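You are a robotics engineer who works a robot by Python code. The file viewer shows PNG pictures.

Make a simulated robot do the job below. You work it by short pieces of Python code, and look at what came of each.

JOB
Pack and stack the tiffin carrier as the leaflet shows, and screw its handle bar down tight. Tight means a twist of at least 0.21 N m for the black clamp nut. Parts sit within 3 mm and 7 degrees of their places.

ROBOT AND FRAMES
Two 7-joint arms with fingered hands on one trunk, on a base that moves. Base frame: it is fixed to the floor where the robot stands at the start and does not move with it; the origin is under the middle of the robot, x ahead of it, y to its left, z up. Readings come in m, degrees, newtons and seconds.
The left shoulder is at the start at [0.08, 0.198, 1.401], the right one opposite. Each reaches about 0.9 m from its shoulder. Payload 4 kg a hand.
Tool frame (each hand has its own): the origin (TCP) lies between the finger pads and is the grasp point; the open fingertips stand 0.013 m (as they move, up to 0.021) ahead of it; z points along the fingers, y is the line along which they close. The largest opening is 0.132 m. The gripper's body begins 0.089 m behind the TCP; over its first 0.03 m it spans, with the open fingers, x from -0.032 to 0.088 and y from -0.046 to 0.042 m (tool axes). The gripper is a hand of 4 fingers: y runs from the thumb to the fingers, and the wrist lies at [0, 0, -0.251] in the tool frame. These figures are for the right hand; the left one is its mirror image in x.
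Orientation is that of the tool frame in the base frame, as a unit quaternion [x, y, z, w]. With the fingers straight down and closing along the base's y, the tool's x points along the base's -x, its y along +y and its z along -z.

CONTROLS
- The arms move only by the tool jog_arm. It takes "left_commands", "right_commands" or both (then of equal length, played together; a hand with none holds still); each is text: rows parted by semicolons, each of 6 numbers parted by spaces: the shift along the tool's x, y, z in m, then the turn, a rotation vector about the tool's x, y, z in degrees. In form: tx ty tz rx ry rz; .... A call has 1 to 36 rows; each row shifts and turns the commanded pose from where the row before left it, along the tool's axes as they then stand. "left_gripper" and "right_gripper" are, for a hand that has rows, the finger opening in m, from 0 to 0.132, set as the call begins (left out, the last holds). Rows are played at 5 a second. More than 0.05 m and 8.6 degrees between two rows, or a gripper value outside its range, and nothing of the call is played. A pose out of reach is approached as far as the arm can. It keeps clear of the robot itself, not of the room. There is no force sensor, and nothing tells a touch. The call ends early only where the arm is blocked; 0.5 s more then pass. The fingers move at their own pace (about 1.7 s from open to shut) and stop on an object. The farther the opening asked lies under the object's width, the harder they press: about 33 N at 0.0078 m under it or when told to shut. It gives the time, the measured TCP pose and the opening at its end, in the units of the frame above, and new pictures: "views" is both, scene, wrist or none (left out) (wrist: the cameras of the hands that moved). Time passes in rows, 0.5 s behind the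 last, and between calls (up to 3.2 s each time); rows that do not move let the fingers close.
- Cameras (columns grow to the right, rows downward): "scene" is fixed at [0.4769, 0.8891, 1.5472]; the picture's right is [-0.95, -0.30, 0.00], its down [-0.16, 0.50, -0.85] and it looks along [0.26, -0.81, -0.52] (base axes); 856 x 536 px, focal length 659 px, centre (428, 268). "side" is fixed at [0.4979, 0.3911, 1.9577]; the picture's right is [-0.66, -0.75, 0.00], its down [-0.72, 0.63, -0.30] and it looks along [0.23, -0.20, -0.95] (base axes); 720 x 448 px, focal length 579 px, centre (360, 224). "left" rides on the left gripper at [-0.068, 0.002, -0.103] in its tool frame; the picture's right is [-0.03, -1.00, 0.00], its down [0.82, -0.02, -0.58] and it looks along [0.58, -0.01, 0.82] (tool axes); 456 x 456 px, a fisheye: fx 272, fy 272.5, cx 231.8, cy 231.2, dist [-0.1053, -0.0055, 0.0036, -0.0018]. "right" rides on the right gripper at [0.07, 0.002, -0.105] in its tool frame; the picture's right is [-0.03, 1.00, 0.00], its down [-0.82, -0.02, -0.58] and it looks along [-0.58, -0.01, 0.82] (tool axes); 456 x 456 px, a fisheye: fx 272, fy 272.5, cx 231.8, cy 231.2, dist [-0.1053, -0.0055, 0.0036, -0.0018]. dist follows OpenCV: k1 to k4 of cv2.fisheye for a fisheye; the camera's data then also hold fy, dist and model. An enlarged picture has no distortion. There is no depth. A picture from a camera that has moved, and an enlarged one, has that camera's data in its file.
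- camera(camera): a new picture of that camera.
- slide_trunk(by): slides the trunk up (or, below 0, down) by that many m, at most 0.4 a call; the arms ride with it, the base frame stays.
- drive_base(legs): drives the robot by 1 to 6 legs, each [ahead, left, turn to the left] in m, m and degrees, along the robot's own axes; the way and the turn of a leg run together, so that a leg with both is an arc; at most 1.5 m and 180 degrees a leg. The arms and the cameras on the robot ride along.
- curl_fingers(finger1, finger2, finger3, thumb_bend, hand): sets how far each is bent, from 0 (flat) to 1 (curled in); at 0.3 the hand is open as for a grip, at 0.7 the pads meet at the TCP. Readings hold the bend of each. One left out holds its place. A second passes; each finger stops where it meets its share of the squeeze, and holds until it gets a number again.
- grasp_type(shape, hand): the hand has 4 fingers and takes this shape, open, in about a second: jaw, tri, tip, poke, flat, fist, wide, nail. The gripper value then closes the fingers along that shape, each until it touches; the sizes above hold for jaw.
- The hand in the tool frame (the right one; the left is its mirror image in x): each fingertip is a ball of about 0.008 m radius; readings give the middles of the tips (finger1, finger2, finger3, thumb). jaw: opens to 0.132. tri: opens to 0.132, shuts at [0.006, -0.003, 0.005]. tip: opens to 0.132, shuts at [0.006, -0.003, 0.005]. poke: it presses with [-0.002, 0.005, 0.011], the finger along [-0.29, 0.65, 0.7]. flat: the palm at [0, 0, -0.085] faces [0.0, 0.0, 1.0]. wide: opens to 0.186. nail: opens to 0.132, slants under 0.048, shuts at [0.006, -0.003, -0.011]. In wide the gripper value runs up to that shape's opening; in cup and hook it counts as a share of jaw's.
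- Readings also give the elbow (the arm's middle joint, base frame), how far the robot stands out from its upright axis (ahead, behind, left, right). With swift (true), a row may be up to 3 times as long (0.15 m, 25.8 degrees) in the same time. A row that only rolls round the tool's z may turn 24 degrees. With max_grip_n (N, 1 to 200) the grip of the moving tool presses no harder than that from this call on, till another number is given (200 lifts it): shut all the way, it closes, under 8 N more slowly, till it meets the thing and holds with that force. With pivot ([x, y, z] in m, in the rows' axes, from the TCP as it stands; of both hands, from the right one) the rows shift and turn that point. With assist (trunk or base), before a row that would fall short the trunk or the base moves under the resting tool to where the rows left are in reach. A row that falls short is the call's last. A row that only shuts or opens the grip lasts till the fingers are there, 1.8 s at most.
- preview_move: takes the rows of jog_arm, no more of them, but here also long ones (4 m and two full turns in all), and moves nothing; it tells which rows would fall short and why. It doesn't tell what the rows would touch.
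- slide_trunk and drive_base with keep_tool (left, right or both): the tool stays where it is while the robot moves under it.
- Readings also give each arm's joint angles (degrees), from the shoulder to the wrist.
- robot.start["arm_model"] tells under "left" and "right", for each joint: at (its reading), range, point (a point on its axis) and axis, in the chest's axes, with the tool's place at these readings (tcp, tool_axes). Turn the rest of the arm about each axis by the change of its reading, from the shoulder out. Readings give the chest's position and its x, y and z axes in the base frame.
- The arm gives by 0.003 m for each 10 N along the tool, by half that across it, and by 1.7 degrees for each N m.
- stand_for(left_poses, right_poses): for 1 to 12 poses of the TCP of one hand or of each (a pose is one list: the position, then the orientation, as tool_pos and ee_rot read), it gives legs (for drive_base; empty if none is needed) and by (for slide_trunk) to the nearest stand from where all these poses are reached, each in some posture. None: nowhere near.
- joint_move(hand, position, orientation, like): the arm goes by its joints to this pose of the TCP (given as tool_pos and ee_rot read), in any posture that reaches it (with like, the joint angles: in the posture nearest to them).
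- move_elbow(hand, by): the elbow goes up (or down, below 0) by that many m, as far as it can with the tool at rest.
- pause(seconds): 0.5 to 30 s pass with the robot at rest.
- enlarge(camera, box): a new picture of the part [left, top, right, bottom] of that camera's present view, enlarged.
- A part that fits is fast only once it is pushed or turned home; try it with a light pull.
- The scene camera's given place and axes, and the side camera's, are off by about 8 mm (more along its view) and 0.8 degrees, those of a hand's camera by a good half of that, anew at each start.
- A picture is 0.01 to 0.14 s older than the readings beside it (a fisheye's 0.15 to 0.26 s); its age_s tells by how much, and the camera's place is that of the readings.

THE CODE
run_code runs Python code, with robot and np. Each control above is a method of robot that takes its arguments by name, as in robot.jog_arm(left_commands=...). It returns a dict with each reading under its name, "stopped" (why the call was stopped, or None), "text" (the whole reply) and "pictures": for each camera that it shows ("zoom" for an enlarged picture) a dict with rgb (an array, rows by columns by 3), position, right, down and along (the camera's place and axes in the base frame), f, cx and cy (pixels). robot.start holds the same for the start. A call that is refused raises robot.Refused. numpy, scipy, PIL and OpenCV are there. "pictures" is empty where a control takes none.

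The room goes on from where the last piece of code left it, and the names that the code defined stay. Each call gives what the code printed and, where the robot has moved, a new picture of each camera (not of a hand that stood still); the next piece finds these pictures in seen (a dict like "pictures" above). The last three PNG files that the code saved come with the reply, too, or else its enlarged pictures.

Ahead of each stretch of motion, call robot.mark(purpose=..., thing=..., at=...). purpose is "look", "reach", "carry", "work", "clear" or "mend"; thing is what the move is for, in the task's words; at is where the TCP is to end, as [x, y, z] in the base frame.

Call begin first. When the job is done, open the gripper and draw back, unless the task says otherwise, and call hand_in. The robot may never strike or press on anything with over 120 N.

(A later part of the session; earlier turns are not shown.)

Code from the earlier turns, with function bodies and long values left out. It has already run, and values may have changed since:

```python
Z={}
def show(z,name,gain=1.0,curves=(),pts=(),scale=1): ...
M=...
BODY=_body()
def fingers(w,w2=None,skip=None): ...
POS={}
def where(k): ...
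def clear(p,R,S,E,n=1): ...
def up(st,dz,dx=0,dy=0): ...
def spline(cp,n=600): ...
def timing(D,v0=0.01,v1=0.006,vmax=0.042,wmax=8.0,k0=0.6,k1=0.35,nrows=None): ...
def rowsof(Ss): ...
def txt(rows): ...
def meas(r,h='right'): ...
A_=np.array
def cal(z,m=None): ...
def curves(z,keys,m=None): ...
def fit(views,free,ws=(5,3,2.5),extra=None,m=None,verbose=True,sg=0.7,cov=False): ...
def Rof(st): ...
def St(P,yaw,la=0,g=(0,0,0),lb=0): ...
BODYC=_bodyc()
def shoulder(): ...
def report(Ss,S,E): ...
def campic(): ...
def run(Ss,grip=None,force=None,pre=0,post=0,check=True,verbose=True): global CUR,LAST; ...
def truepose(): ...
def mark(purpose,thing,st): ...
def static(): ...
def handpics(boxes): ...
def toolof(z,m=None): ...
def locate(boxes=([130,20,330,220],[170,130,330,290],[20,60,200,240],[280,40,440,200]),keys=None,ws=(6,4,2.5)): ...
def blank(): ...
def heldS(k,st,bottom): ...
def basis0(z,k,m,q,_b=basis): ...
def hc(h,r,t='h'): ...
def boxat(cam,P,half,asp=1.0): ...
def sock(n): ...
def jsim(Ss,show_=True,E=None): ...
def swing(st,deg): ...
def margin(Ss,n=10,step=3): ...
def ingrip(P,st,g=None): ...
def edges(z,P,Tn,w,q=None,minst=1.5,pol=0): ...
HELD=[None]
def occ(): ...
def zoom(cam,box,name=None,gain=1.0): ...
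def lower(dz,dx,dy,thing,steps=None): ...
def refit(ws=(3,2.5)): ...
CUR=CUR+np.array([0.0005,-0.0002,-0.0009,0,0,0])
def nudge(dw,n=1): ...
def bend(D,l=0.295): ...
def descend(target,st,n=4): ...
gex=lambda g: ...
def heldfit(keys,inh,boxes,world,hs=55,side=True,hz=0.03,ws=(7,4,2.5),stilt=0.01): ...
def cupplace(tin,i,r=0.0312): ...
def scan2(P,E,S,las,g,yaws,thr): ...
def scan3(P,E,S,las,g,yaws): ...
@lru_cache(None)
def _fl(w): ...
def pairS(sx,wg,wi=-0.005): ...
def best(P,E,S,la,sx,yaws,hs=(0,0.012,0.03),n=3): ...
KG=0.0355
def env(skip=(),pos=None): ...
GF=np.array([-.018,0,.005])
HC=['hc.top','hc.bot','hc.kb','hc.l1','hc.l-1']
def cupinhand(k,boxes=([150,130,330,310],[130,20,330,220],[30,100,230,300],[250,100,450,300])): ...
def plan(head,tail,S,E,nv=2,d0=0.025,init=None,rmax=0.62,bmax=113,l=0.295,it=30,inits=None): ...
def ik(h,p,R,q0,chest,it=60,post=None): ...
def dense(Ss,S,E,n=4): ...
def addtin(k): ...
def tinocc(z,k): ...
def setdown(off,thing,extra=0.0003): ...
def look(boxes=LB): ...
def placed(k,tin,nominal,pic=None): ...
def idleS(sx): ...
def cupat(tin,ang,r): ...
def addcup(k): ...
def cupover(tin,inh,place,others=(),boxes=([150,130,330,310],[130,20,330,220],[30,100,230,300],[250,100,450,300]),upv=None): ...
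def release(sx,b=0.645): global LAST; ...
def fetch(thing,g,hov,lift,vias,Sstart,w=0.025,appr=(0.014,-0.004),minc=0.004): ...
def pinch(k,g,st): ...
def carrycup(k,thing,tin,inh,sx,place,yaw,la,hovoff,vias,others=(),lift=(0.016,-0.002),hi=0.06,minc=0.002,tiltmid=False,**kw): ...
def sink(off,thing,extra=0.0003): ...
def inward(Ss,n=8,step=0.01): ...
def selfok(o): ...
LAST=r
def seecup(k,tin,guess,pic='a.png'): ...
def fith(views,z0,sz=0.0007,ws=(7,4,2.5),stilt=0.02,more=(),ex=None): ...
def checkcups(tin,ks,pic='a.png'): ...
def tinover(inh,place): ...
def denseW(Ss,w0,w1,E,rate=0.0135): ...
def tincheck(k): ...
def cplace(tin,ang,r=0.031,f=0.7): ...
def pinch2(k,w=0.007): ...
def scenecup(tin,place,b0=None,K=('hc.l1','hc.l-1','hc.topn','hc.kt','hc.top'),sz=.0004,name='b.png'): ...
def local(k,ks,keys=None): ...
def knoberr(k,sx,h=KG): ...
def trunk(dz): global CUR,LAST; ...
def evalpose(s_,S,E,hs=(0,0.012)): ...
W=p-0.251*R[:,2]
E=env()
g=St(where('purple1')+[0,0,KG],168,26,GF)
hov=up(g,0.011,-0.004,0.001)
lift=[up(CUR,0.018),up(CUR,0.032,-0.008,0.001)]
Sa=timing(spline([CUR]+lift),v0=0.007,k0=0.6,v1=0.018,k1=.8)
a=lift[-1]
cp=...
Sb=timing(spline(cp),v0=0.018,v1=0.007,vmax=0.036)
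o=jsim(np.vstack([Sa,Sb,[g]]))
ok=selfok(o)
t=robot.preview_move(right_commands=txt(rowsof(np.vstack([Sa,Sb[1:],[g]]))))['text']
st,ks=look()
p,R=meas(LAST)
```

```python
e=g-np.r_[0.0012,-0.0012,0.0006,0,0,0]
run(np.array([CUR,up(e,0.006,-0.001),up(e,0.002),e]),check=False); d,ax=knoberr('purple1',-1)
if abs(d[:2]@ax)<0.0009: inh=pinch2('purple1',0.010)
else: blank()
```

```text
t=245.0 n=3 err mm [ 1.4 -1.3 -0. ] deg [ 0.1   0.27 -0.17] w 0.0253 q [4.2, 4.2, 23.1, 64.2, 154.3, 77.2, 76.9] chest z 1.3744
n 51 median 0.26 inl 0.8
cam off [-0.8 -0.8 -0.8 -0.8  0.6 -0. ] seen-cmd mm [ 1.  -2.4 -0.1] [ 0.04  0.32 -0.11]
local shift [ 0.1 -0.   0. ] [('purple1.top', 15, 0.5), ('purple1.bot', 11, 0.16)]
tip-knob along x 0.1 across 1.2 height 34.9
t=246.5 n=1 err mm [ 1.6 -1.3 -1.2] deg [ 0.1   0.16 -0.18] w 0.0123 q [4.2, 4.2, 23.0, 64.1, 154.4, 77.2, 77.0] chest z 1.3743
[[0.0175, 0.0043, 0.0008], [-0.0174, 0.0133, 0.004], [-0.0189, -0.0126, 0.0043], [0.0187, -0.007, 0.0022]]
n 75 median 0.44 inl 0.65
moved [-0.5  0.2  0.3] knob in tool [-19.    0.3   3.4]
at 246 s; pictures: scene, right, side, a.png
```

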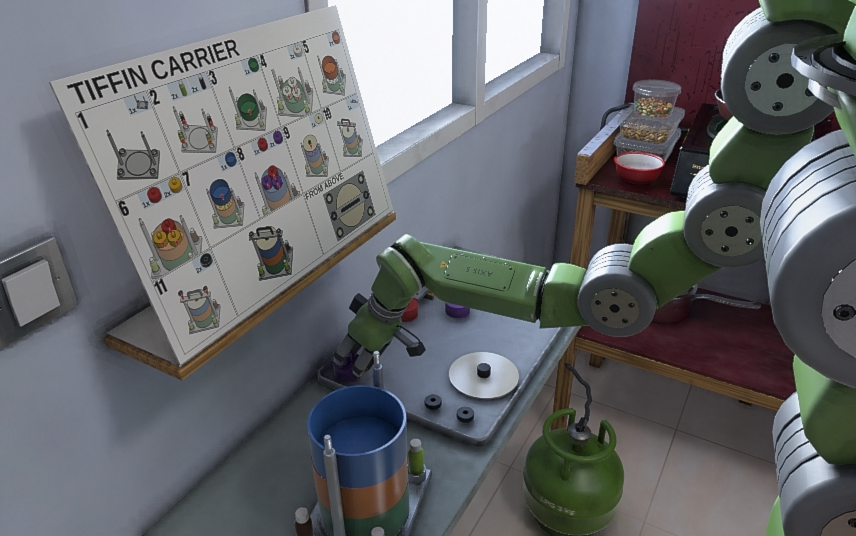

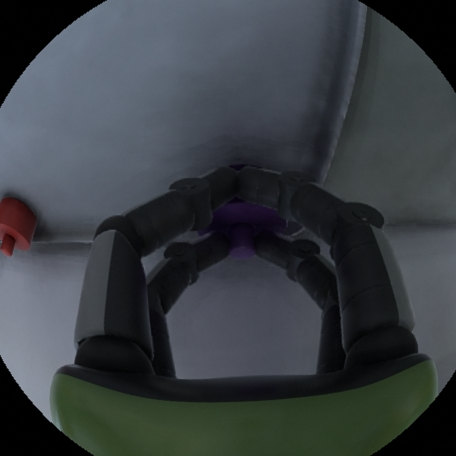

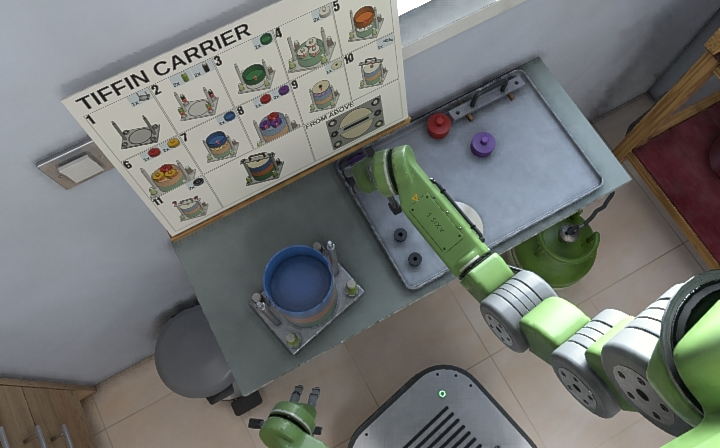

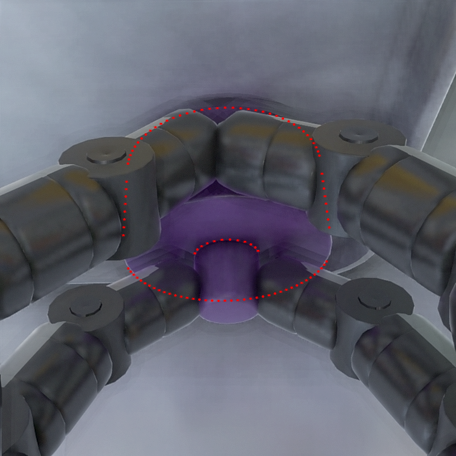

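```python
HELD[0]=True; E=env(skip=['purple1']); place=cplace('blue',120,f=0.4); upv=Rof(CUR).T@[0,0,1.]; print(place,CUR.round(3))
for la in(23,26):
  for y in (297,300,303):
    tg=St(place+[0,0,.018],y,la,inh+upv*.018); print(la,y,clear(tg[:3],Rof(tg),np.vstack([BODY,pairS(-1,.022,.010)]),E,4))
HS=heldS('purple1',CUR,CUR[:3]+Rof(CUR)@inh); S=np.vstack([BODY,pairS(-1,.012,.010),HS])
tg=St(place+[0,0,.018],300,25,inh+upv*.018); hov=up(tg,0.014,0.0003,-0.0015); top=up(tg,0.070,0.001,-0.005); print(tg.round(3))
cp=[CUR,up(CUR,0.012,-0.008,0.002),A_([.79,.11,.875,172,26,0]),A_([.70,.20,.965,195,26,0]),A_([.66,.33,1.02,250,25.5,0]),A_([.71,.36,1.025,292,25,0]),top,(top+hov)/2,hov]
Ss=timing(spline(cp),v0=0.007,k0=0.4,k1=.22,vmax=0.036); m_=dense(Ss,S,E); o=jsim(Ss); ok=selfok(o); print(ok,o[:,4].round(0),o[:,7].round(0))
print(robot.preview_move(right_commands=txt(rowsof(Ss)))['text'][:300]); blank()
```

```text
[0.7336 0.3678 0.914 ] [  0.872   0.08    0.82  168.     26.      0.   ]
23 297 [(3.7, 'blue'), (13.3, 'rodR'), (26.8, 'rodL'), (30.3, 'yellow2')]
23 300 [(4.6, 'blue'), (12.0, 'rodR'), (25.6, 'rodL'), (29.8, 'leaflet')]
23 303 [(3.4, 'blue'), (11.0, 'rodR'), (24.2, 'rodL'), (25.6, 'leaflet')]
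26 297 [(1.6, 'blue'), (6.9, 'rodR'), (25.0, 'leaflet'), (26.4, 'ledge')]
26 300 [(2.4, 'blue'), (5.6, 'rodR'), (20.1, 'leaflet'), (22.4, 'ledge')]
26 303 [(1.2, 'blue'), (4.8, 'rodR'), (15.4, 'leaflet'), (18.7, 'ledge')]
[  0.743   0.352   0.945 300.     25.      0.   ]
1tabl 7tabl 15tabl 25tabl 39tabl 57tabl 56rodR 41rodR 36rodR 23rodR 17rodR 6blue -2blue 2blue 9blue 15blue 20blue 24blue 27blue 28blue 28blue 26blue 18blue 8blue 5blue 5blue 4blue 4blue
q end [-16.   2.  58.  43. 153. 138. -60.] max J5,J6 154.0 149.0 J7 -64.0 77.0 err 0.1 side 197.0 forearm 41 ledge
True [154. 154. 153. 152. 151. 150. 149. 148. 148. 148. 149. 150. 150. 151. 151. 151. 151. 151. 150. 149. 148. 147. 146. 147. 148. 150. 151. 152. 153.] [0. 0. 0. 0. 0. 0. 0. 0. 0. 0. 0. 0. 0. 0. 0. 0. 0. 0. 0. 0. 0. 0. 0. 0. 0. 0. 0. 0. 0.]
every row is in reach
right fingertips at the last pose, as now bent (base frame): [[0.748, 0.334, 0.95], [0.723, 0.359, 0.962], [0.746, 0.372, 0.962], [0.758, 0.34, 0.948]]
at 246 s; pictures: scene, side, n.png
```

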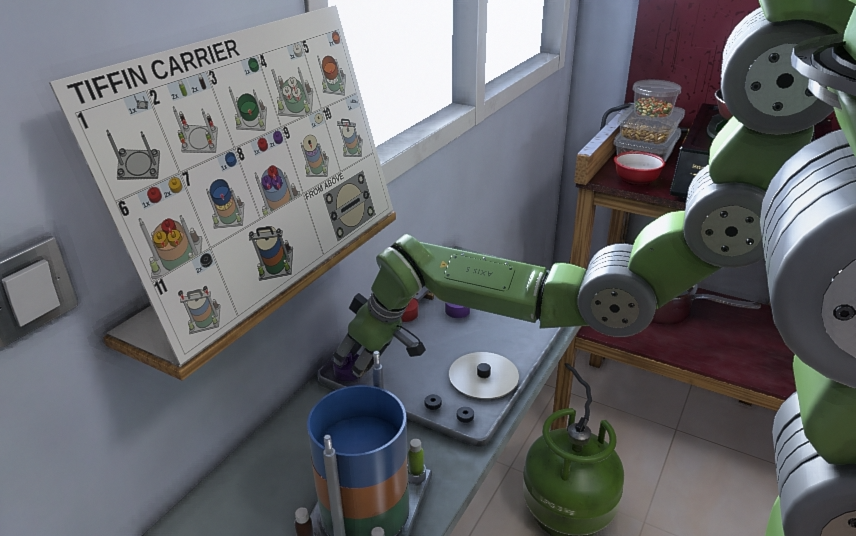

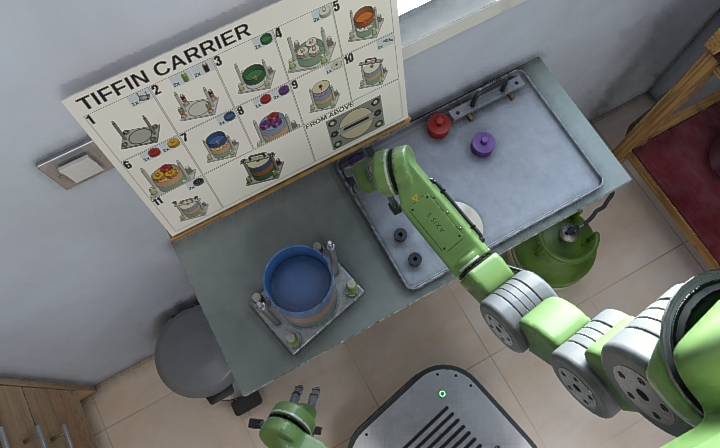

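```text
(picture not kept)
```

```python
tg=St(place+[0,0,.018],300,24.5,inh+upv*.018); hov=up(tg,0.014,0.0003,-0.0015); top=up(tg,0.070,0.001,-0.005)
cp=[CUR,up(CUR,0.012,-0.008,0.002),A_([.785,.105,.885,172,26,0]),A_([.69,.195,1.0,200,26,0]),A_([.665,.32,1.03,252,25.5,0]),A_([.715,.355,1.028,292,25,0]),top,(top+hov)/2,hov]
Ss=timing(spline(cp),v0=0.007,k0=0.4,k1=.22,vmax=0.036); m_=dense(Ss,S,E); o=jsim(Ss); ok=selfok(o); print(ok)
if ok and m_[2:-5].min()>0.014 and o[:,7].max()<1:
    mark('carry','purple cup',tg); run(Ss); off,off2=cupover('blue',inh,place,[],upv=upv); print(LAST['right_fingertips']); show(Z['d'],'c.png',1.3,curves(Z['d'],HC))
else: blank()
```

```text
1tabl 8tabl 16tabl 27tabl 42tabl 63tabl 68rodR 54rodR 50rodR 38rodR 27rodR 24rodR 22blue 22blue 25blue 28blue 31blue 33blue 34blue 33blue 32blue 28blue 19blue 9blue 6blue 5blue 4blue 4blue
q end [-16.   2.  59.  42. 153. 137. -59.] max J5,J6 154.0 149.0 J7 -64.0 77.0 err 0.1 side 196.0 forearm 41 ledge
True
t=253.3 n=28 err mm [ 1.9  0.  -1.8] deg [-0.06 -0.24  0.28] w 0.0099 q [-15.6, 2.0, 58.7, 42.2, 152.6, 137.4, -59.6] chest z 1.3733
n 271 median 0.35 inl 0.83
by hand pose [ 0.5 -1.6 12.3]
n 81 median 0.35 inl 0.74
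by sight [ 0.8 -1.1 10.8]
[[0.0179, 0.012, 0.0047], [-0.0179, 0.0126, 0.0053], [-0.0175, -0.0143, 0.0043], [0.0189, -0.0126, 0.0047]]
at 253 s; pictures: scene, right, side, a.png, b.png, c.png
```

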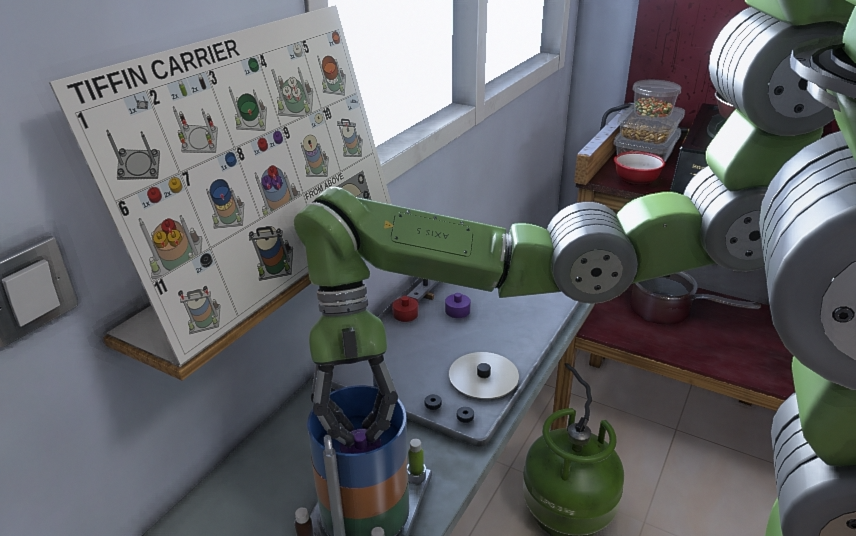

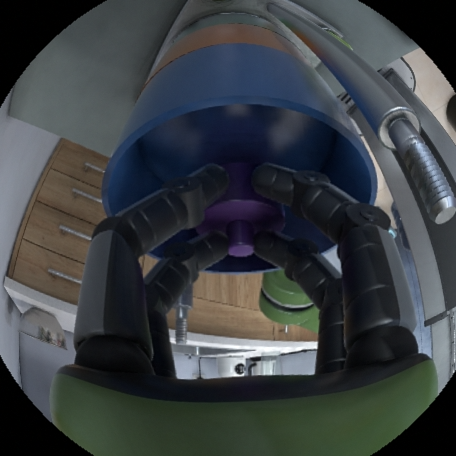

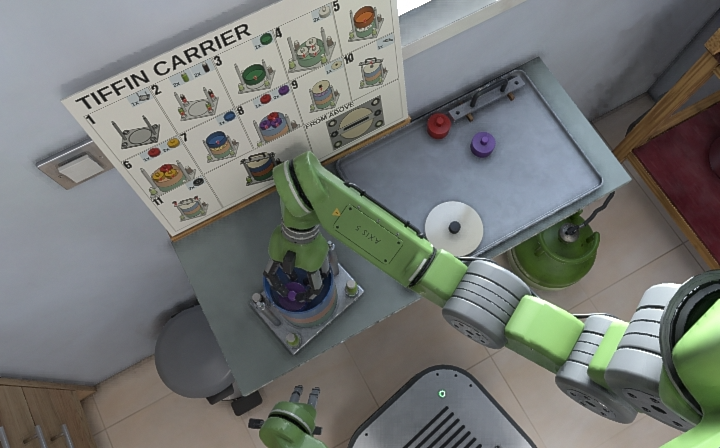

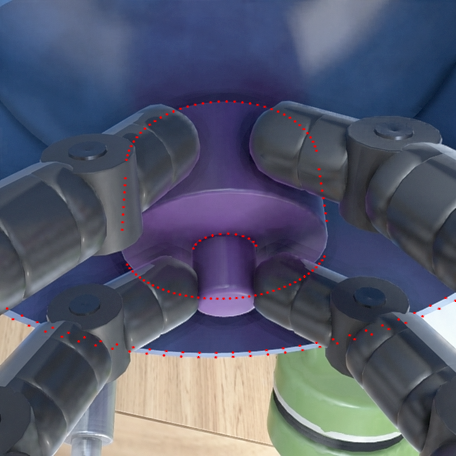

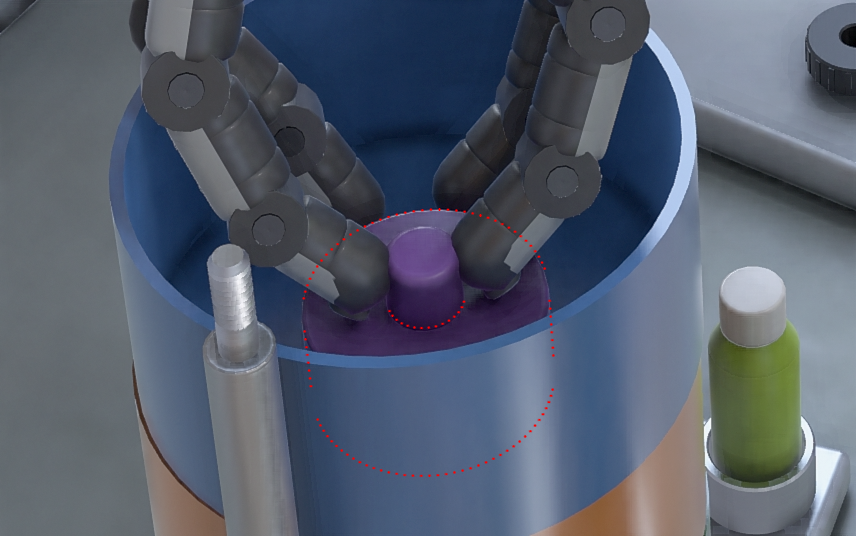

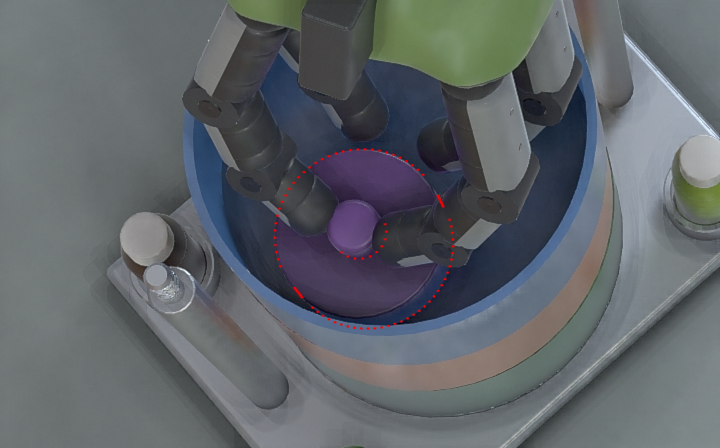

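```python
setdown(np.array([1.7,-0.7,11.5])/1000,'purple cup',extra=0.0); print(LAST['right_fingertips'])
off,off2=cupover('blue',inh,place); show(Z['d'],'c.png',1.3,curves(Z['d'],HC))
m,rep=fit({'d':['hc.top','hc.kb'],'s':['hc.top','hc.kb']},['hx','hy','hz'],ws=(5,3,2.5),extra=lambda mm:[(mm['hz']-place[2])/.0005]); print(((np.array([m['hx'],m['hy'],m['hz']])-place)*1000).round(1),rep)
```

```text
t=254.6 n=4 err mm [ 0.9 -0.7  0.8] deg [-0.06 -0.24  0.28] w 0.0096 q [-15.7, 1.7, 57.4, 42.9, 153.7, 135.7, -58.7] chest z 1.3733
[[0.0179, 0.012, 0.0047], [-0.0179, 0.0126, 0.0053], [-0.0178, -0.0127, 0.0057], [0.0189, -0.0126, 0.0047]]
n 203 median 1.33 inl 0.39
by hand pose [0.2 0.5 2.5]
n 49 median 0.84 inl 0.57
by sight [1.4 1.7 1.3]
n 31 median 1.44 inl 0.32
[0.9 1.9 0.1] [('d', 'hc.top', 22, 1.32), ('s', 'hc.top', 9, 1.53)]
at 255 s; pictures: scene, right, side, a.png, b.png, c.png
```

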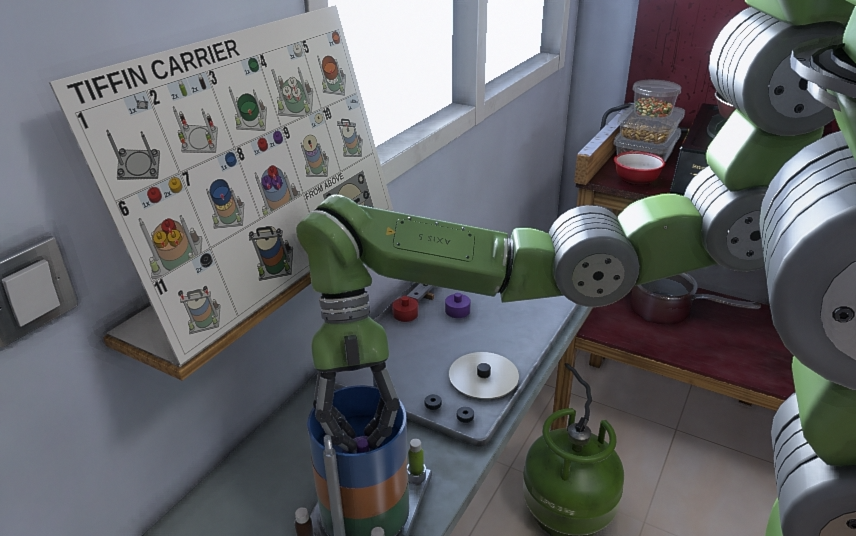

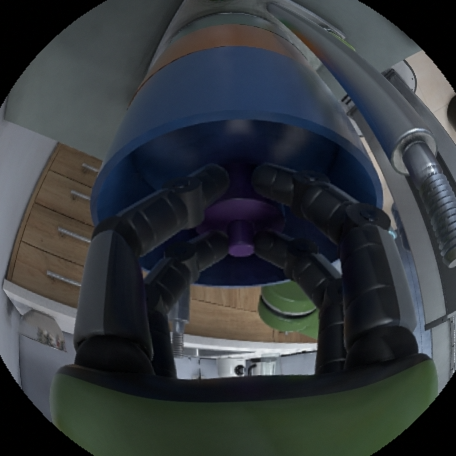

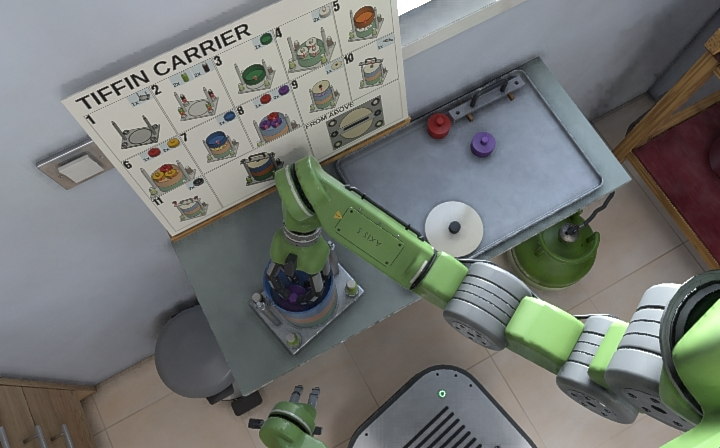

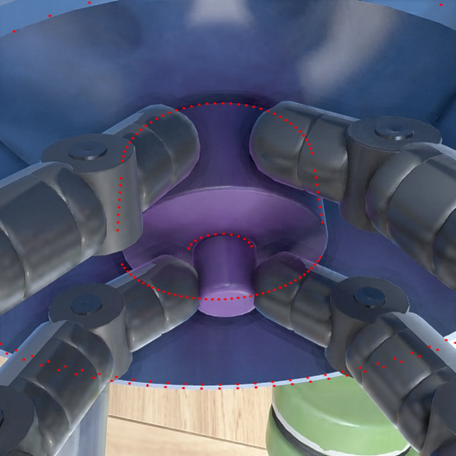

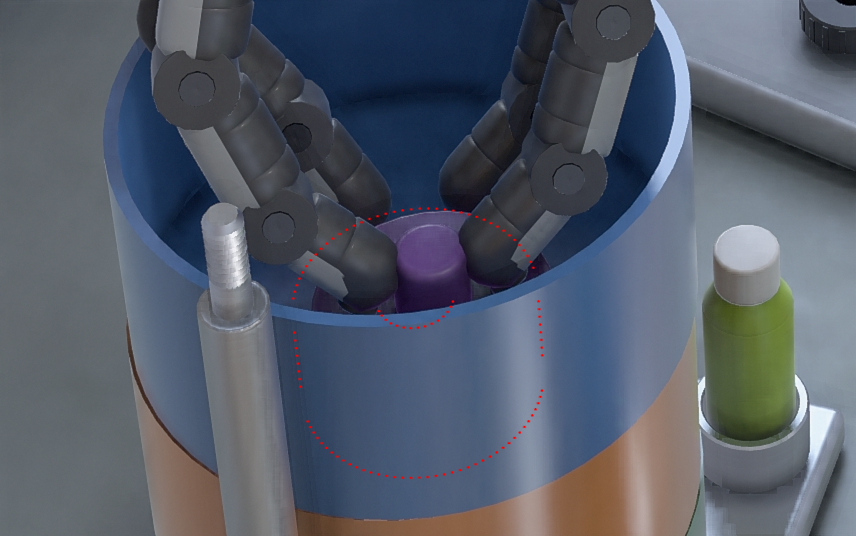

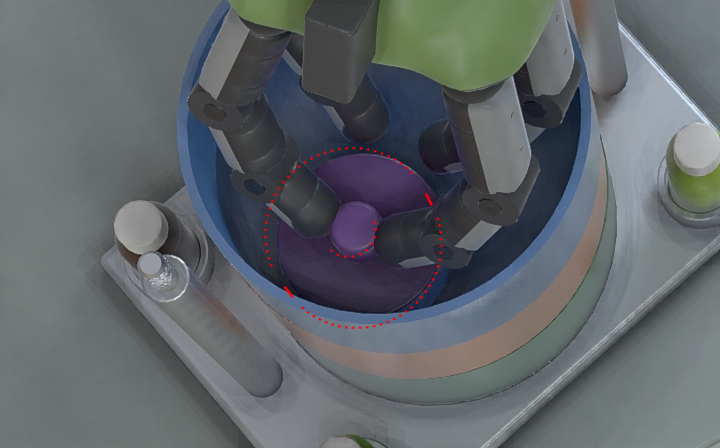

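```python
def fixedcup(tin,place,guess,ws=(5,3,2.5),sz=.0006,keys=('hc.top','hc.kb','hc.kt')):
    b0=place+np.array(guess)/1000; M.update(hx=b0[0],hy=b0[1],hz=b0[2],htx=0,hty=0); keys=list(keys)
    Z['s']=zoom('scene',boxat('scene',b0+[0,0,.03],28,1.6));Z['d']=zoom('side',boxat('side',b0+[0,0,.03],24,1.6))
    for k_ in('s','d'): tinocc(Z[k_],tin)
    m,rep=fit({'d':keys,'s':keys},['hx','hy','hz'],ws=ws,extra=lambda mm:[(mm['hz']-b0[2])/sz]); o_=np.array([m['hx'],m['hy'],m['hz']])-place; print((o_*1000).round(1),rep)
    show(Z['s'],'b.png',1.8,curves(Z['s'],keys,m)); show(Z['d'],'c.png',1.8,curves(Z['d'],keys,m)); return o_
o_=fixedcup('blue',place,(-1.6,-0.3,0.3),ws=(7,5,3))
```

```text
n 75 median 0.37 inl 0.76
[-1.9  0.1  0.1] [('d', 'hc.top', 29, 0.22), ('d', 'hc.kb', 7, 0.39), ('d', 'hc.kt', 8, 1.11), ('s', 'hc.top', 12, 0.59), ('s', 'hc.kt', 19, 0.45)]
at 255 s; pictures: b.png, c.png
```

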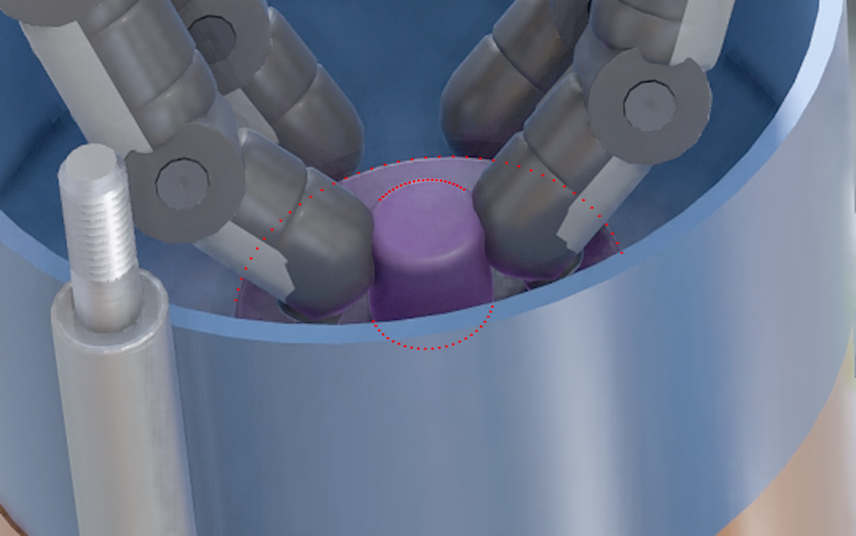

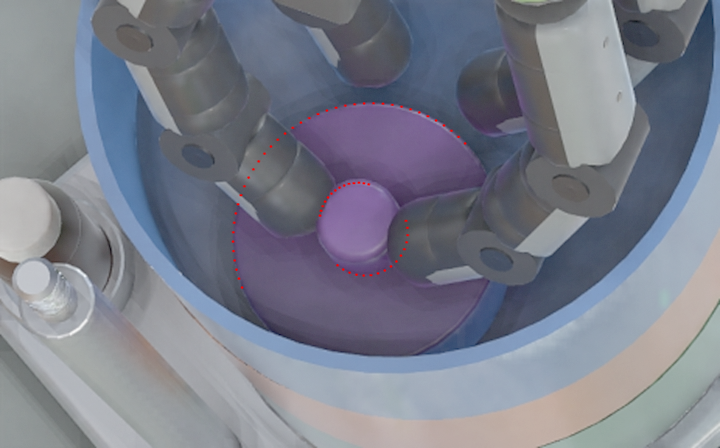

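```python
nudge([0.0015,0.0,0.0003]); o_=fixedcup('blue',place,(-0.5,0,0.2),ws=(7,5,3)); print(LAST['right_fingertips'])
```

```text
t=255.0 n=1 err mm [-0.4 -1.4 -0.2] deg [-0.06 -0.19  0.18] w 0.0096 q [-15.6, 2.0, 57.2, 42.6, 153.7, 135.7, -58.8] chest z 1.3733
n 80 median 0.47 inl 0.81
[-1.2 -0.2  0.5] [('d', 'hc.top', 29, 0.28), ('d', 'hc.kb', 7, 0.48), ('d', 'hc.kt', 14, 1.97), ('s', 'hc.top', 13, 0.47), ('s', 'hc.kt', 17, 0.58)]
[[0.0179, 0.012, 0.0047], [-0.0179, 0.0126, 0.0053], [-0.0178, -0.0127, 0.0057], [0.0189, -0.0126, 0.0047]]
at 255 s; pictures: scene, side, b.png, c.png
```

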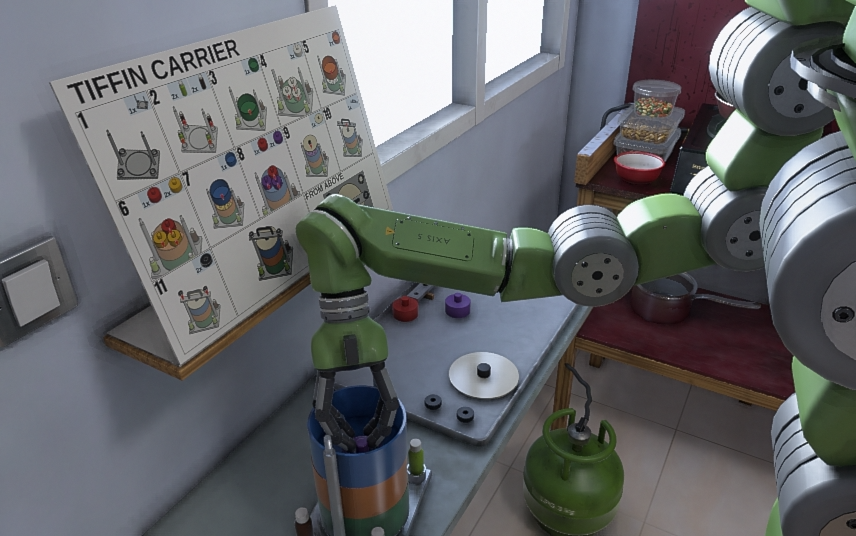

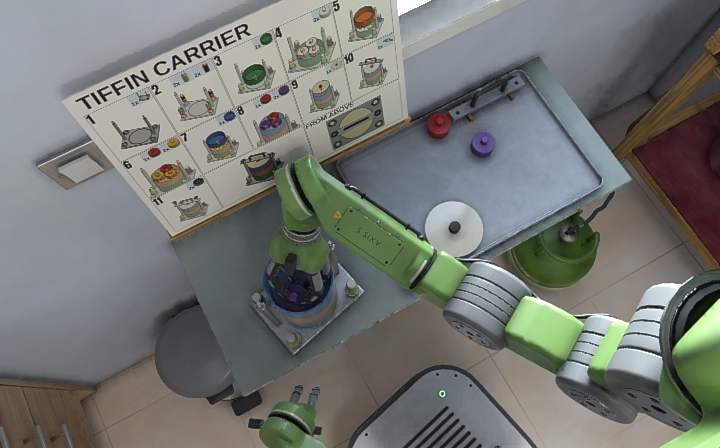

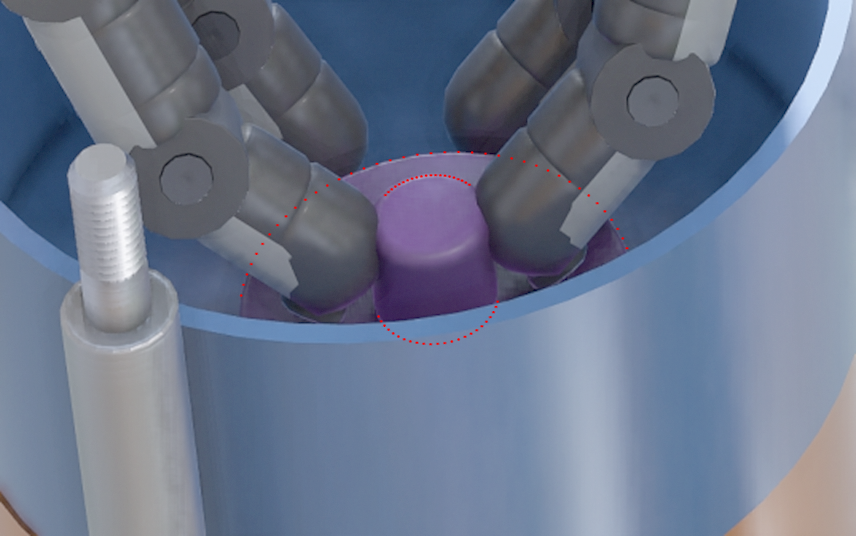

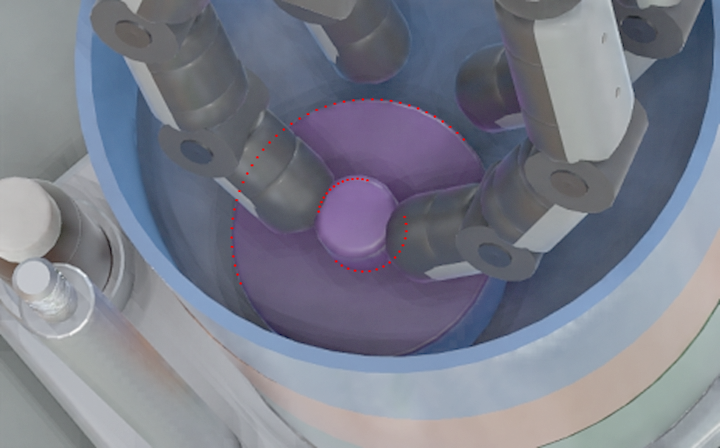

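```python
POS['purple1']=place+[-0.0012,-0.0002,0]
mark('clear','purple cup',up(CUR,0.055)); release(-1,0.636)
HELD[0]=False; E=env(); E2=env(skip=['red2']); P=where('red2')+[0,0,KG]; ch=np.array(LAST['chest position'])
for la in(1.5,3): print(la,' | '.join(f"{y}: "+evalpose(St(P,y,la,GF),np.vstack([BODY,fingers(.025)]),E2) for y in(160,170,181,190,200)))
g=St(P,181,2.5,GF); hov=up(g,0.014)
lift=[up(CUR,0.018,0.001,-0.002),up(CUR,0.044,0.000,-0.003),up(CUR,0.058,-0.02,-0.004)]
Sa=timing(spline([CUR]+lift),v0=0.006,k0=0.6,v1=0.022,k1=.8); m1=dense(Sa,np.vstack([BODY,pairS(-1,.024,.010)]),E); blank()
```

```text
[[0.0179, 0.012, 0.0047], [-0.0181, 0.0196, 0.0052], [-0.0177, -0.0202, 0.0061], [0.0189, -0.0126, 0.0047]] None
1.5 160: 14wall fa48 e0 J5 152 J6 95 J7 55 | 170: 15wall fa48 e0 J5 152 J6 95 J7 45 | 181: 13wall fa47 e0 J5 152 J6 94 J7 33 | 190: 12wall fa46 e0 J5 153 J6 94 J7 24 | 200: 7wall fa44 e0 J5 153 J6 93 J7 14
3 160: 17bar fa55 e0 J5 152 J6 95 J7 55 | 170: 16bar fa55 e0 J5 152 J6 95 J7 44 | 181: 16wall fa54 e0 J5 153 J6 94 J7 33 | 190: 15wall fa52 e0 J5 154 J6 94 J7 24 | 200: 8wall fa50 e0 J5 154 J6 93 J7 13
2purp 4purp 12purp 18ledg
at 256 s; pictures: scene, side, n.png
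```

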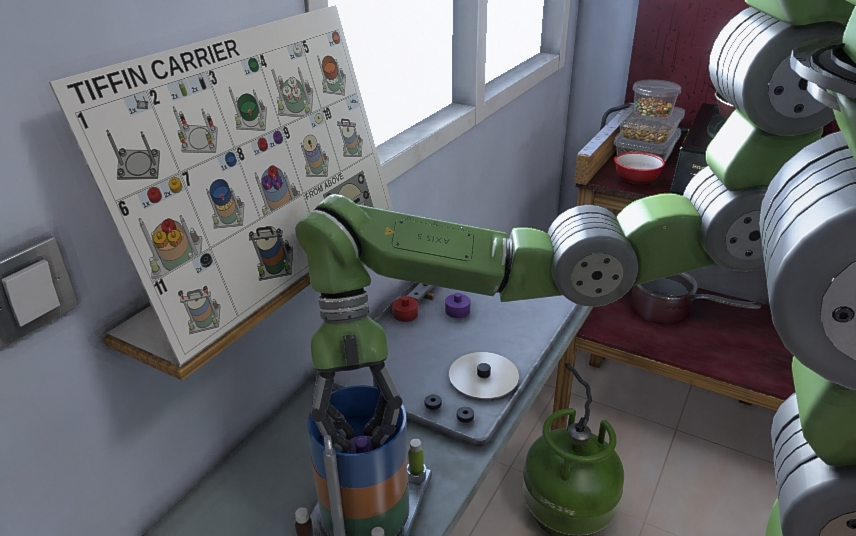

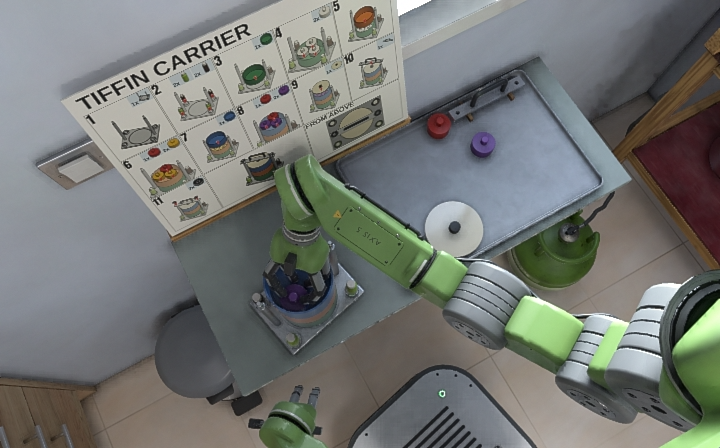

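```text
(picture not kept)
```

```python
g=St(P,181,2,GF); hov=up(g,0.014); a=lift[-1]
cp=[a,up(a,0.006,-0.02,-0.003)-[0,0,0,3,1.5,0],A_([.67,.30,1.005,272,16,0]),A_([.685,.16,.965,236,8,0]),A_([.765,-.05,.895,196,3,0]),up(hov,0.018,-0.016,0.002),hov]
Sb=timing(spline(cp),v0=0.02,v1=0.007,vmax=0.04); m2=dense(Sb,np.vstack([BODY,fingers(.025)]),E); o=jsim(np.vstack([Sa,Sb,[g]])); ok=selfok(o)
t=robot.preview_move(right_commands=txt(rowsof(np.vstack([Sa,Sb[1:],[g]]))))['text']; print(ok,t[:60])
if ok and m2[:-3].min()>0.014 and 'short' not in t:
    run(Sa); mark('reach','red cup',g); run(Sb,grip=0.025); tincheck('blue'); checkcups('blue',[('purple1',120)],'b.png'); st,ks=look(); loc=local('red2',ks); show(Z[ks[0]],'a.png',1.5,curves(Z[ks[0]],static()))
else: blank()
```

```text
24blue 26blue 24blue 22rodR 22rodR 21rodR 26rodR 46rodR 74rodR 65ledg 47ledg 39ledg 35ledg 37ledg 44ledg 49red2 31red2 20red2 13red2 9red2
q end [ 27.  37.  13.  31. 152.  95.  33.] max J5,J6 154.0 149.0 J7 -65.0 33.0 err 0.1 side 185.0 forearm 50 wall
True every row is in reach
right fingertips at the last pose, as 
t=257.4 n=4 err mm [ 1.3 -3.2 -0.7] deg [-0.16 -0.24  0.04] w 0.0109 q [-15.7, -4.5, 70.4, 43.0, 145.1, 148.5, -65.3] chest z 1.3733
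t=262.6 n=20 err mm [ 1.8 -1.4  0.3] deg [-0.2   0.29 -0.25] w 0.0247 q [27.5, 34.1, 16.4, 34.5, 150.3, 99.6, 31.2] chest z 1.3763
n 315 median 0.19 inl 0.97
blue [0.7491 0.341  0.907 ] vs frame centre [-0.7 -0.3]
purple1 off mm [-1.  -0.7] 1.2 [(33, 0.39), (13, 0.14), (39, 0.1)]
n 128 median 0.26 inl 0.85
cam off [-0.6 -0.2 -0.2 -0.1  0.2  0. ] seen-cmd mm [ 1.  -0.5 -0.1] [-0.23  0.13 -0.24]
local shift [-0. -0.  0.] [('red2.top', 19, 0.51), ('red2.bot', 11, 0.08)]
at 263 s; pictures: scene, right, side, b.png, a.png
```

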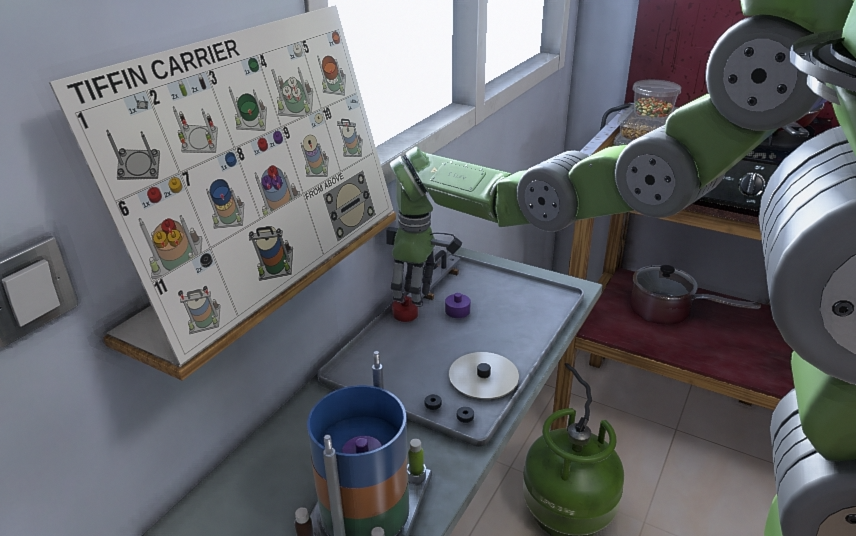

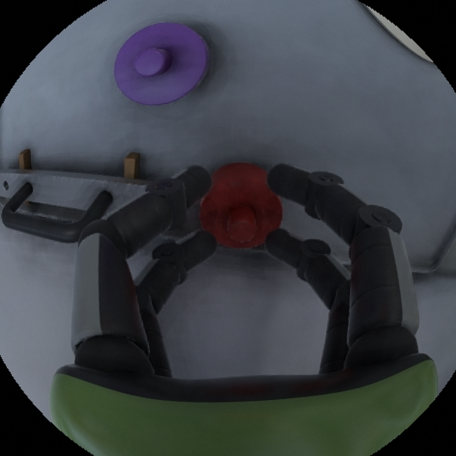

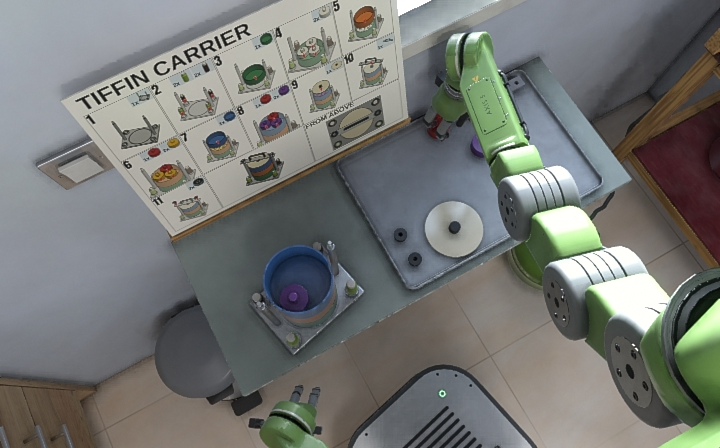

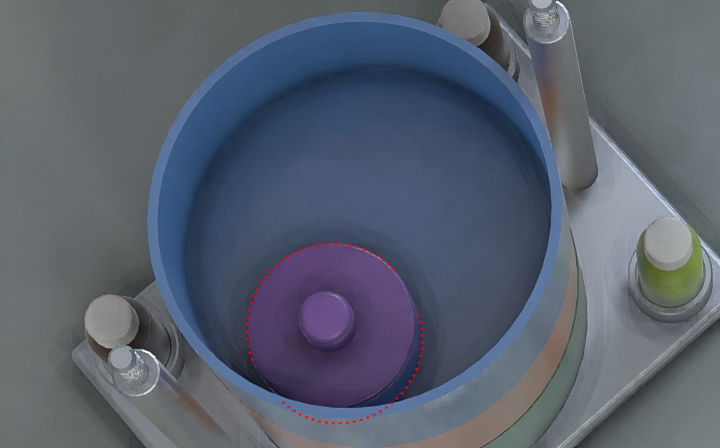

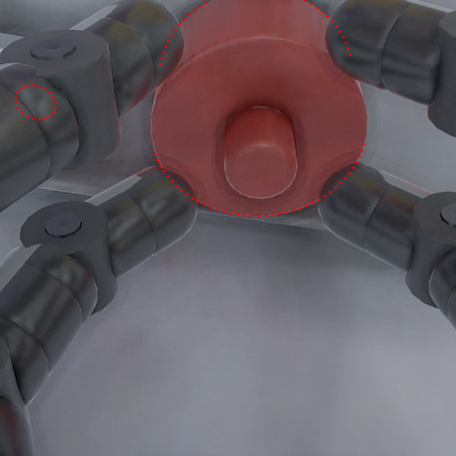

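```python
e=g-np.r_[0.0012,-0.0004,0.0003,0,0,0]
run(np.array([CUR,up(e,0.0075),up(e,0.0025),e]),check=False); d,ax=knoberr('red2',-1)
if abs(d[:2]@ax)<0.0009: inh=pinch2('red2',0.0)
else: blank()
```

```text
t=263.5 n=3 err mm [ 0.5 -0.2 -0.9] deg [-0.2   0.29 -0.13] w 0.0247 q [27.6, 35.6, 13.6, 33.0, 151.8, 96.1, 32.6] chest z 1.3763
n 142 median 0.18 inl 0.9
cam off [ 1.2  0.3  1.4  0.  -0.6 -0.4] seen-cmd mm [ 1.1 -0.6  0.7] [-0.3   0.15 -0.13]
local shift [-0.  0.  0.] [('red2.top', 22, 0.63), ('red2.bot', 19, 0.18), ('red2.bot', 11, 0.11)]
tip-knob along x 0.0 across 0.4 height 36.0
t=265.0 n=1 err mm [ 0.3 -0.3 -1.2] deg [-0.2   0.29 -0.25] w 0.0039 q [27.6, 35.5, 13.6, 33.1, 151.8, 96.1, 32.6] chest z 1.3763
[[0.0184, 0.0049, 0.004], [-0.0178, 0.015, 0.0055], [-0.0178, -0.0107, 0.0041], [0.019, -0.0054, 0.0042]]
n 87 median 0.27 inl 0.8
moved [ 0.3  0.9 -0.1] knob in tool [-19.2   1.5   4.1]
at 265 s; pictures: scene, right, side, a.png
```

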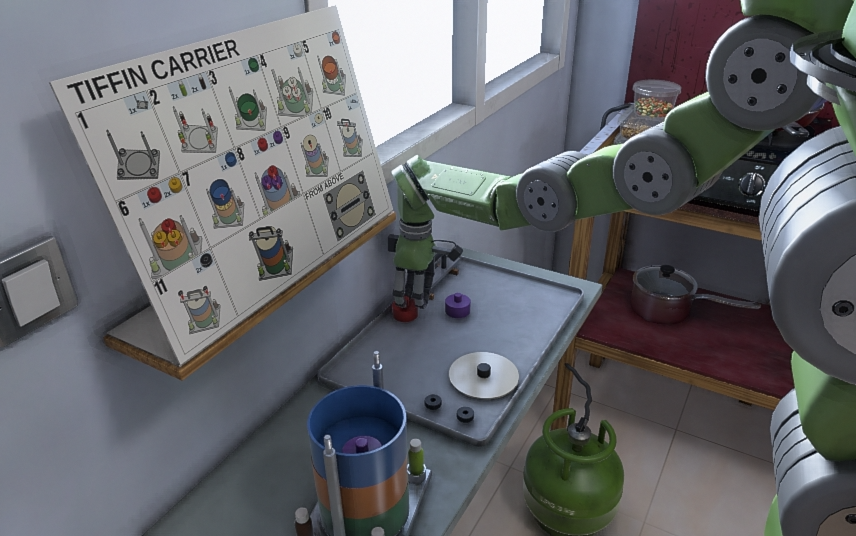

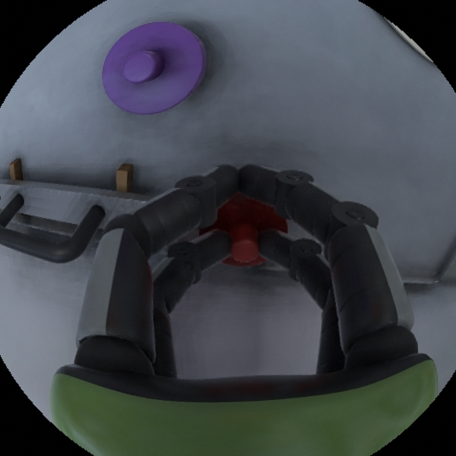

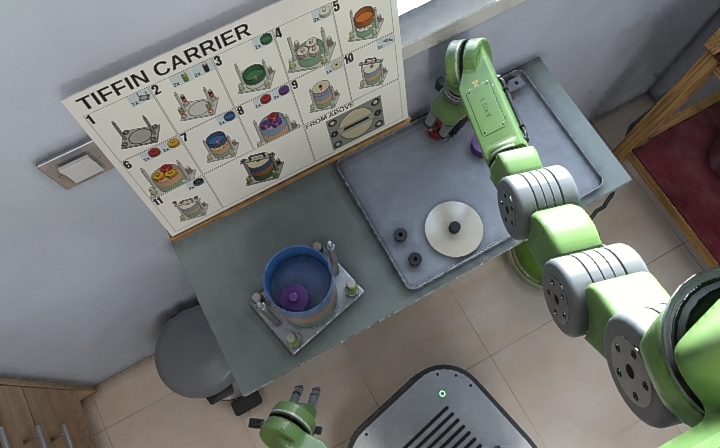

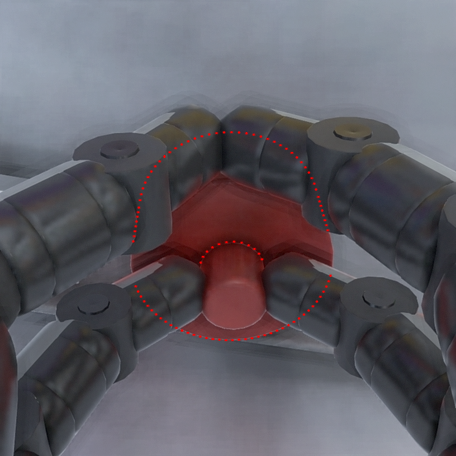

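```python
HELD[0]=True; E=env(skip=['red2']); place=cplace('blue',0,f=0.7); upv=Rof(CUR).T@[0,0,1.]; print(place,CUR.round(3))
def shiftS(sx,wg,wi,dy):
    S=pairS(sx,wg,wi).copy(); i=S[:,0]*sx>0; S[i,1]+=dy*np.clip((S[i,2]+0.089)/0.094,0,1)**0.7; return S
for la in(0.5,2):
  for y in (180,183,186):
    tg=St(place+[0,0,.018],y,la,inh+upv*.018); print(la,y,clear(tg[:3],Rof(tg),np.vstack([BODY,shiftS(-1,.010,-.002,.002)]),E,3),clear(tg[:3],Rof(tg),np.vstack([BODY,shiftS(-1,.022,-.002,.002)]),E,2))
HS=heldS('red2',CUR,CUR[:3]+Rof(CUR)@inh); S=np.vstack([BODY,shiftS(-1,.012,-.002,.002),HS])
tg=St(place+[0,0,.018],183,1.5,inh+upv*.018); hov=up(tg,0.014,-0.0015,0.0005); top=up(tg,0.068,-0.006)
cp=[CUR,up(CUR,0.02,-0.004,0.001),A_([.775,-.09,.90,183,3,0]),A_([.70,.11,.96,185,5,0]),A_([.645,.285,1.018,187,6,0]),A_([.705,.342,1.026,185,4,0]),top,(top+hov)/2,hov]
Ss=timing(spline(cp),v0=0.007,k0=0.4,k1=.22,vmax=0.038); m_=dense(Ss,S,E); o=jsim(Ss); ok=selfok(o); print(ok); blank()
```

```text
[0.7804 0.3416 0.914 ] [  0.833  -0.12    0.828 181.      2.      0.   ]
0.5 180 [(0.1, 'purple1'), (5.1, 'blue'), (20.6, 'rodR')] [(0.1, 'purple1'), (1.8, 'blue')]
0.5 183 [(0.5, 'purple1'), (4.9, 'blue'), (18.4, 'rodR')] [(0.5, 'purple1'), (1.6, 'blue')]
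0.5 186 [(1.3, 'purple1'), (3.9, 'blue'), (16.4, 'rodR')] [(0.5, 'blue'), (1.3, 'purple1')]
2 180 [(-1.0, 'purple1'), (5.7, 'blue'), (20.7, 'rodR')] [(-1.0, 'purple1'), (2.3, 'blue')]
2 183 [(-0.5, 'purple1'), (5.5, 'blue'), (18.3, 'rodR')] [(-0.5, 'purple1'), (2.2, 'blue')]
2 186 [(0.3, 'purple1'), (4.4, 'blue'), (16.2, 'rodR')] [(0.3, 'purple1'), (1.0, 'blue')]
1tabl 9tabl 18bar 28bar 48purp 58ledg 42ledg 32ledg 33ledg 43ledg 61ledg 74rodR 61rodR 45rodR 26blue 14blue 17blue 20blue 26blue 25blue 10blue 6blue 5blue 2purp 1purp
q end [-27.   6.  44.  64. 120. 147.  54.] max J5,J6 152.0 161.0 J7 18.0 54.0 err 0.1 side 186.0 forearm 51 wall
True
at 265 s; pictures: n.png
```

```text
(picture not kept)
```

```python
tg=St(place+[0,0,.018],185,0.7,inh+upv*.018); hov=up(tg,0.015,-0.0015,0.0005); top=up(tg,0.068,-0.006)
cp=[CUR,up(CUR,0.02,-0.004,0.001),A_([.775,-.09,.90,183,3,0]),A_([.70,.11,.96,185,6,0]),A_([.645,.285,1.018,187,8,0]),A_([.705,.342,1.026,186,5,0]),top,(top+hov)/2,hov]
Ss=timing(spline(cp),v0=0.007,k0=0.4,k1=.22,vmax=0.038); m_=dense(Ss,S,E); o=jsim(Ss); ok=selfok(o)
if ok and m_[2:-5].min()>0.013:
    mark('carry','red cup',tg); run(Ss); off,off2=cupover('blue',inh,place,['purple1'],upv=upv); print(LAST['right_fingertips']); o_=scenecup('blue',place,K=('hc.l1','hc.l-1','hc.topn','hc.kt'),sz=.0006,name='c.png')
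else: blank()
```

```text
1tabl 9tabl 18bar 28bar 48purp 59ledg 43ledg 33ledg 34ledg 44ledg 63ledg 75rodR 62rodR 44rodR 26blue 15blue 18blue 20blue 26blue 25blue 11blue 6blue 5blue 2purp 1purp
q end [-26.   6.  46.  61. 120. 147.  52.] max J5,J6 152.0 159.0 J7 18.0 52.0 err 0.1 side 186.0 forearm 51 wall
t=270.5 n=25 err mm [ 0.2 -0.8  1.4] deg [-0.07  0.21 -0.27] w 0.0044 q [-26.1, 1.3, 58.9, 49.6, 125.5, 139.8, 57.4] chest z 1.3725
n 461 median 0.44 inl 0.72
by hand pose [ 0.3 -0.3 15.7]
n 34 median 0.63 inl 0.62
by sight [ 0.7 -0.2 15.9]
[[0.0184, 0.0049, 0.004], [-0.0178, 0.015, 0.0055], [-0.0178, -0.0107, 0.0041], [0.019, -0.0054, 0.0042]]
n 49 median 0.54 inl 0.69
[('s', 'hc.l1', 8, 1.03), ('s', 'hc.topn', 28, 0.89), ('s', 'hc.kt', 13, 0.23)]
scene [ 0.9 -0.3 16.1]
at 270 s; pictures: scene, right, side, a.png, b.png, c.png
```

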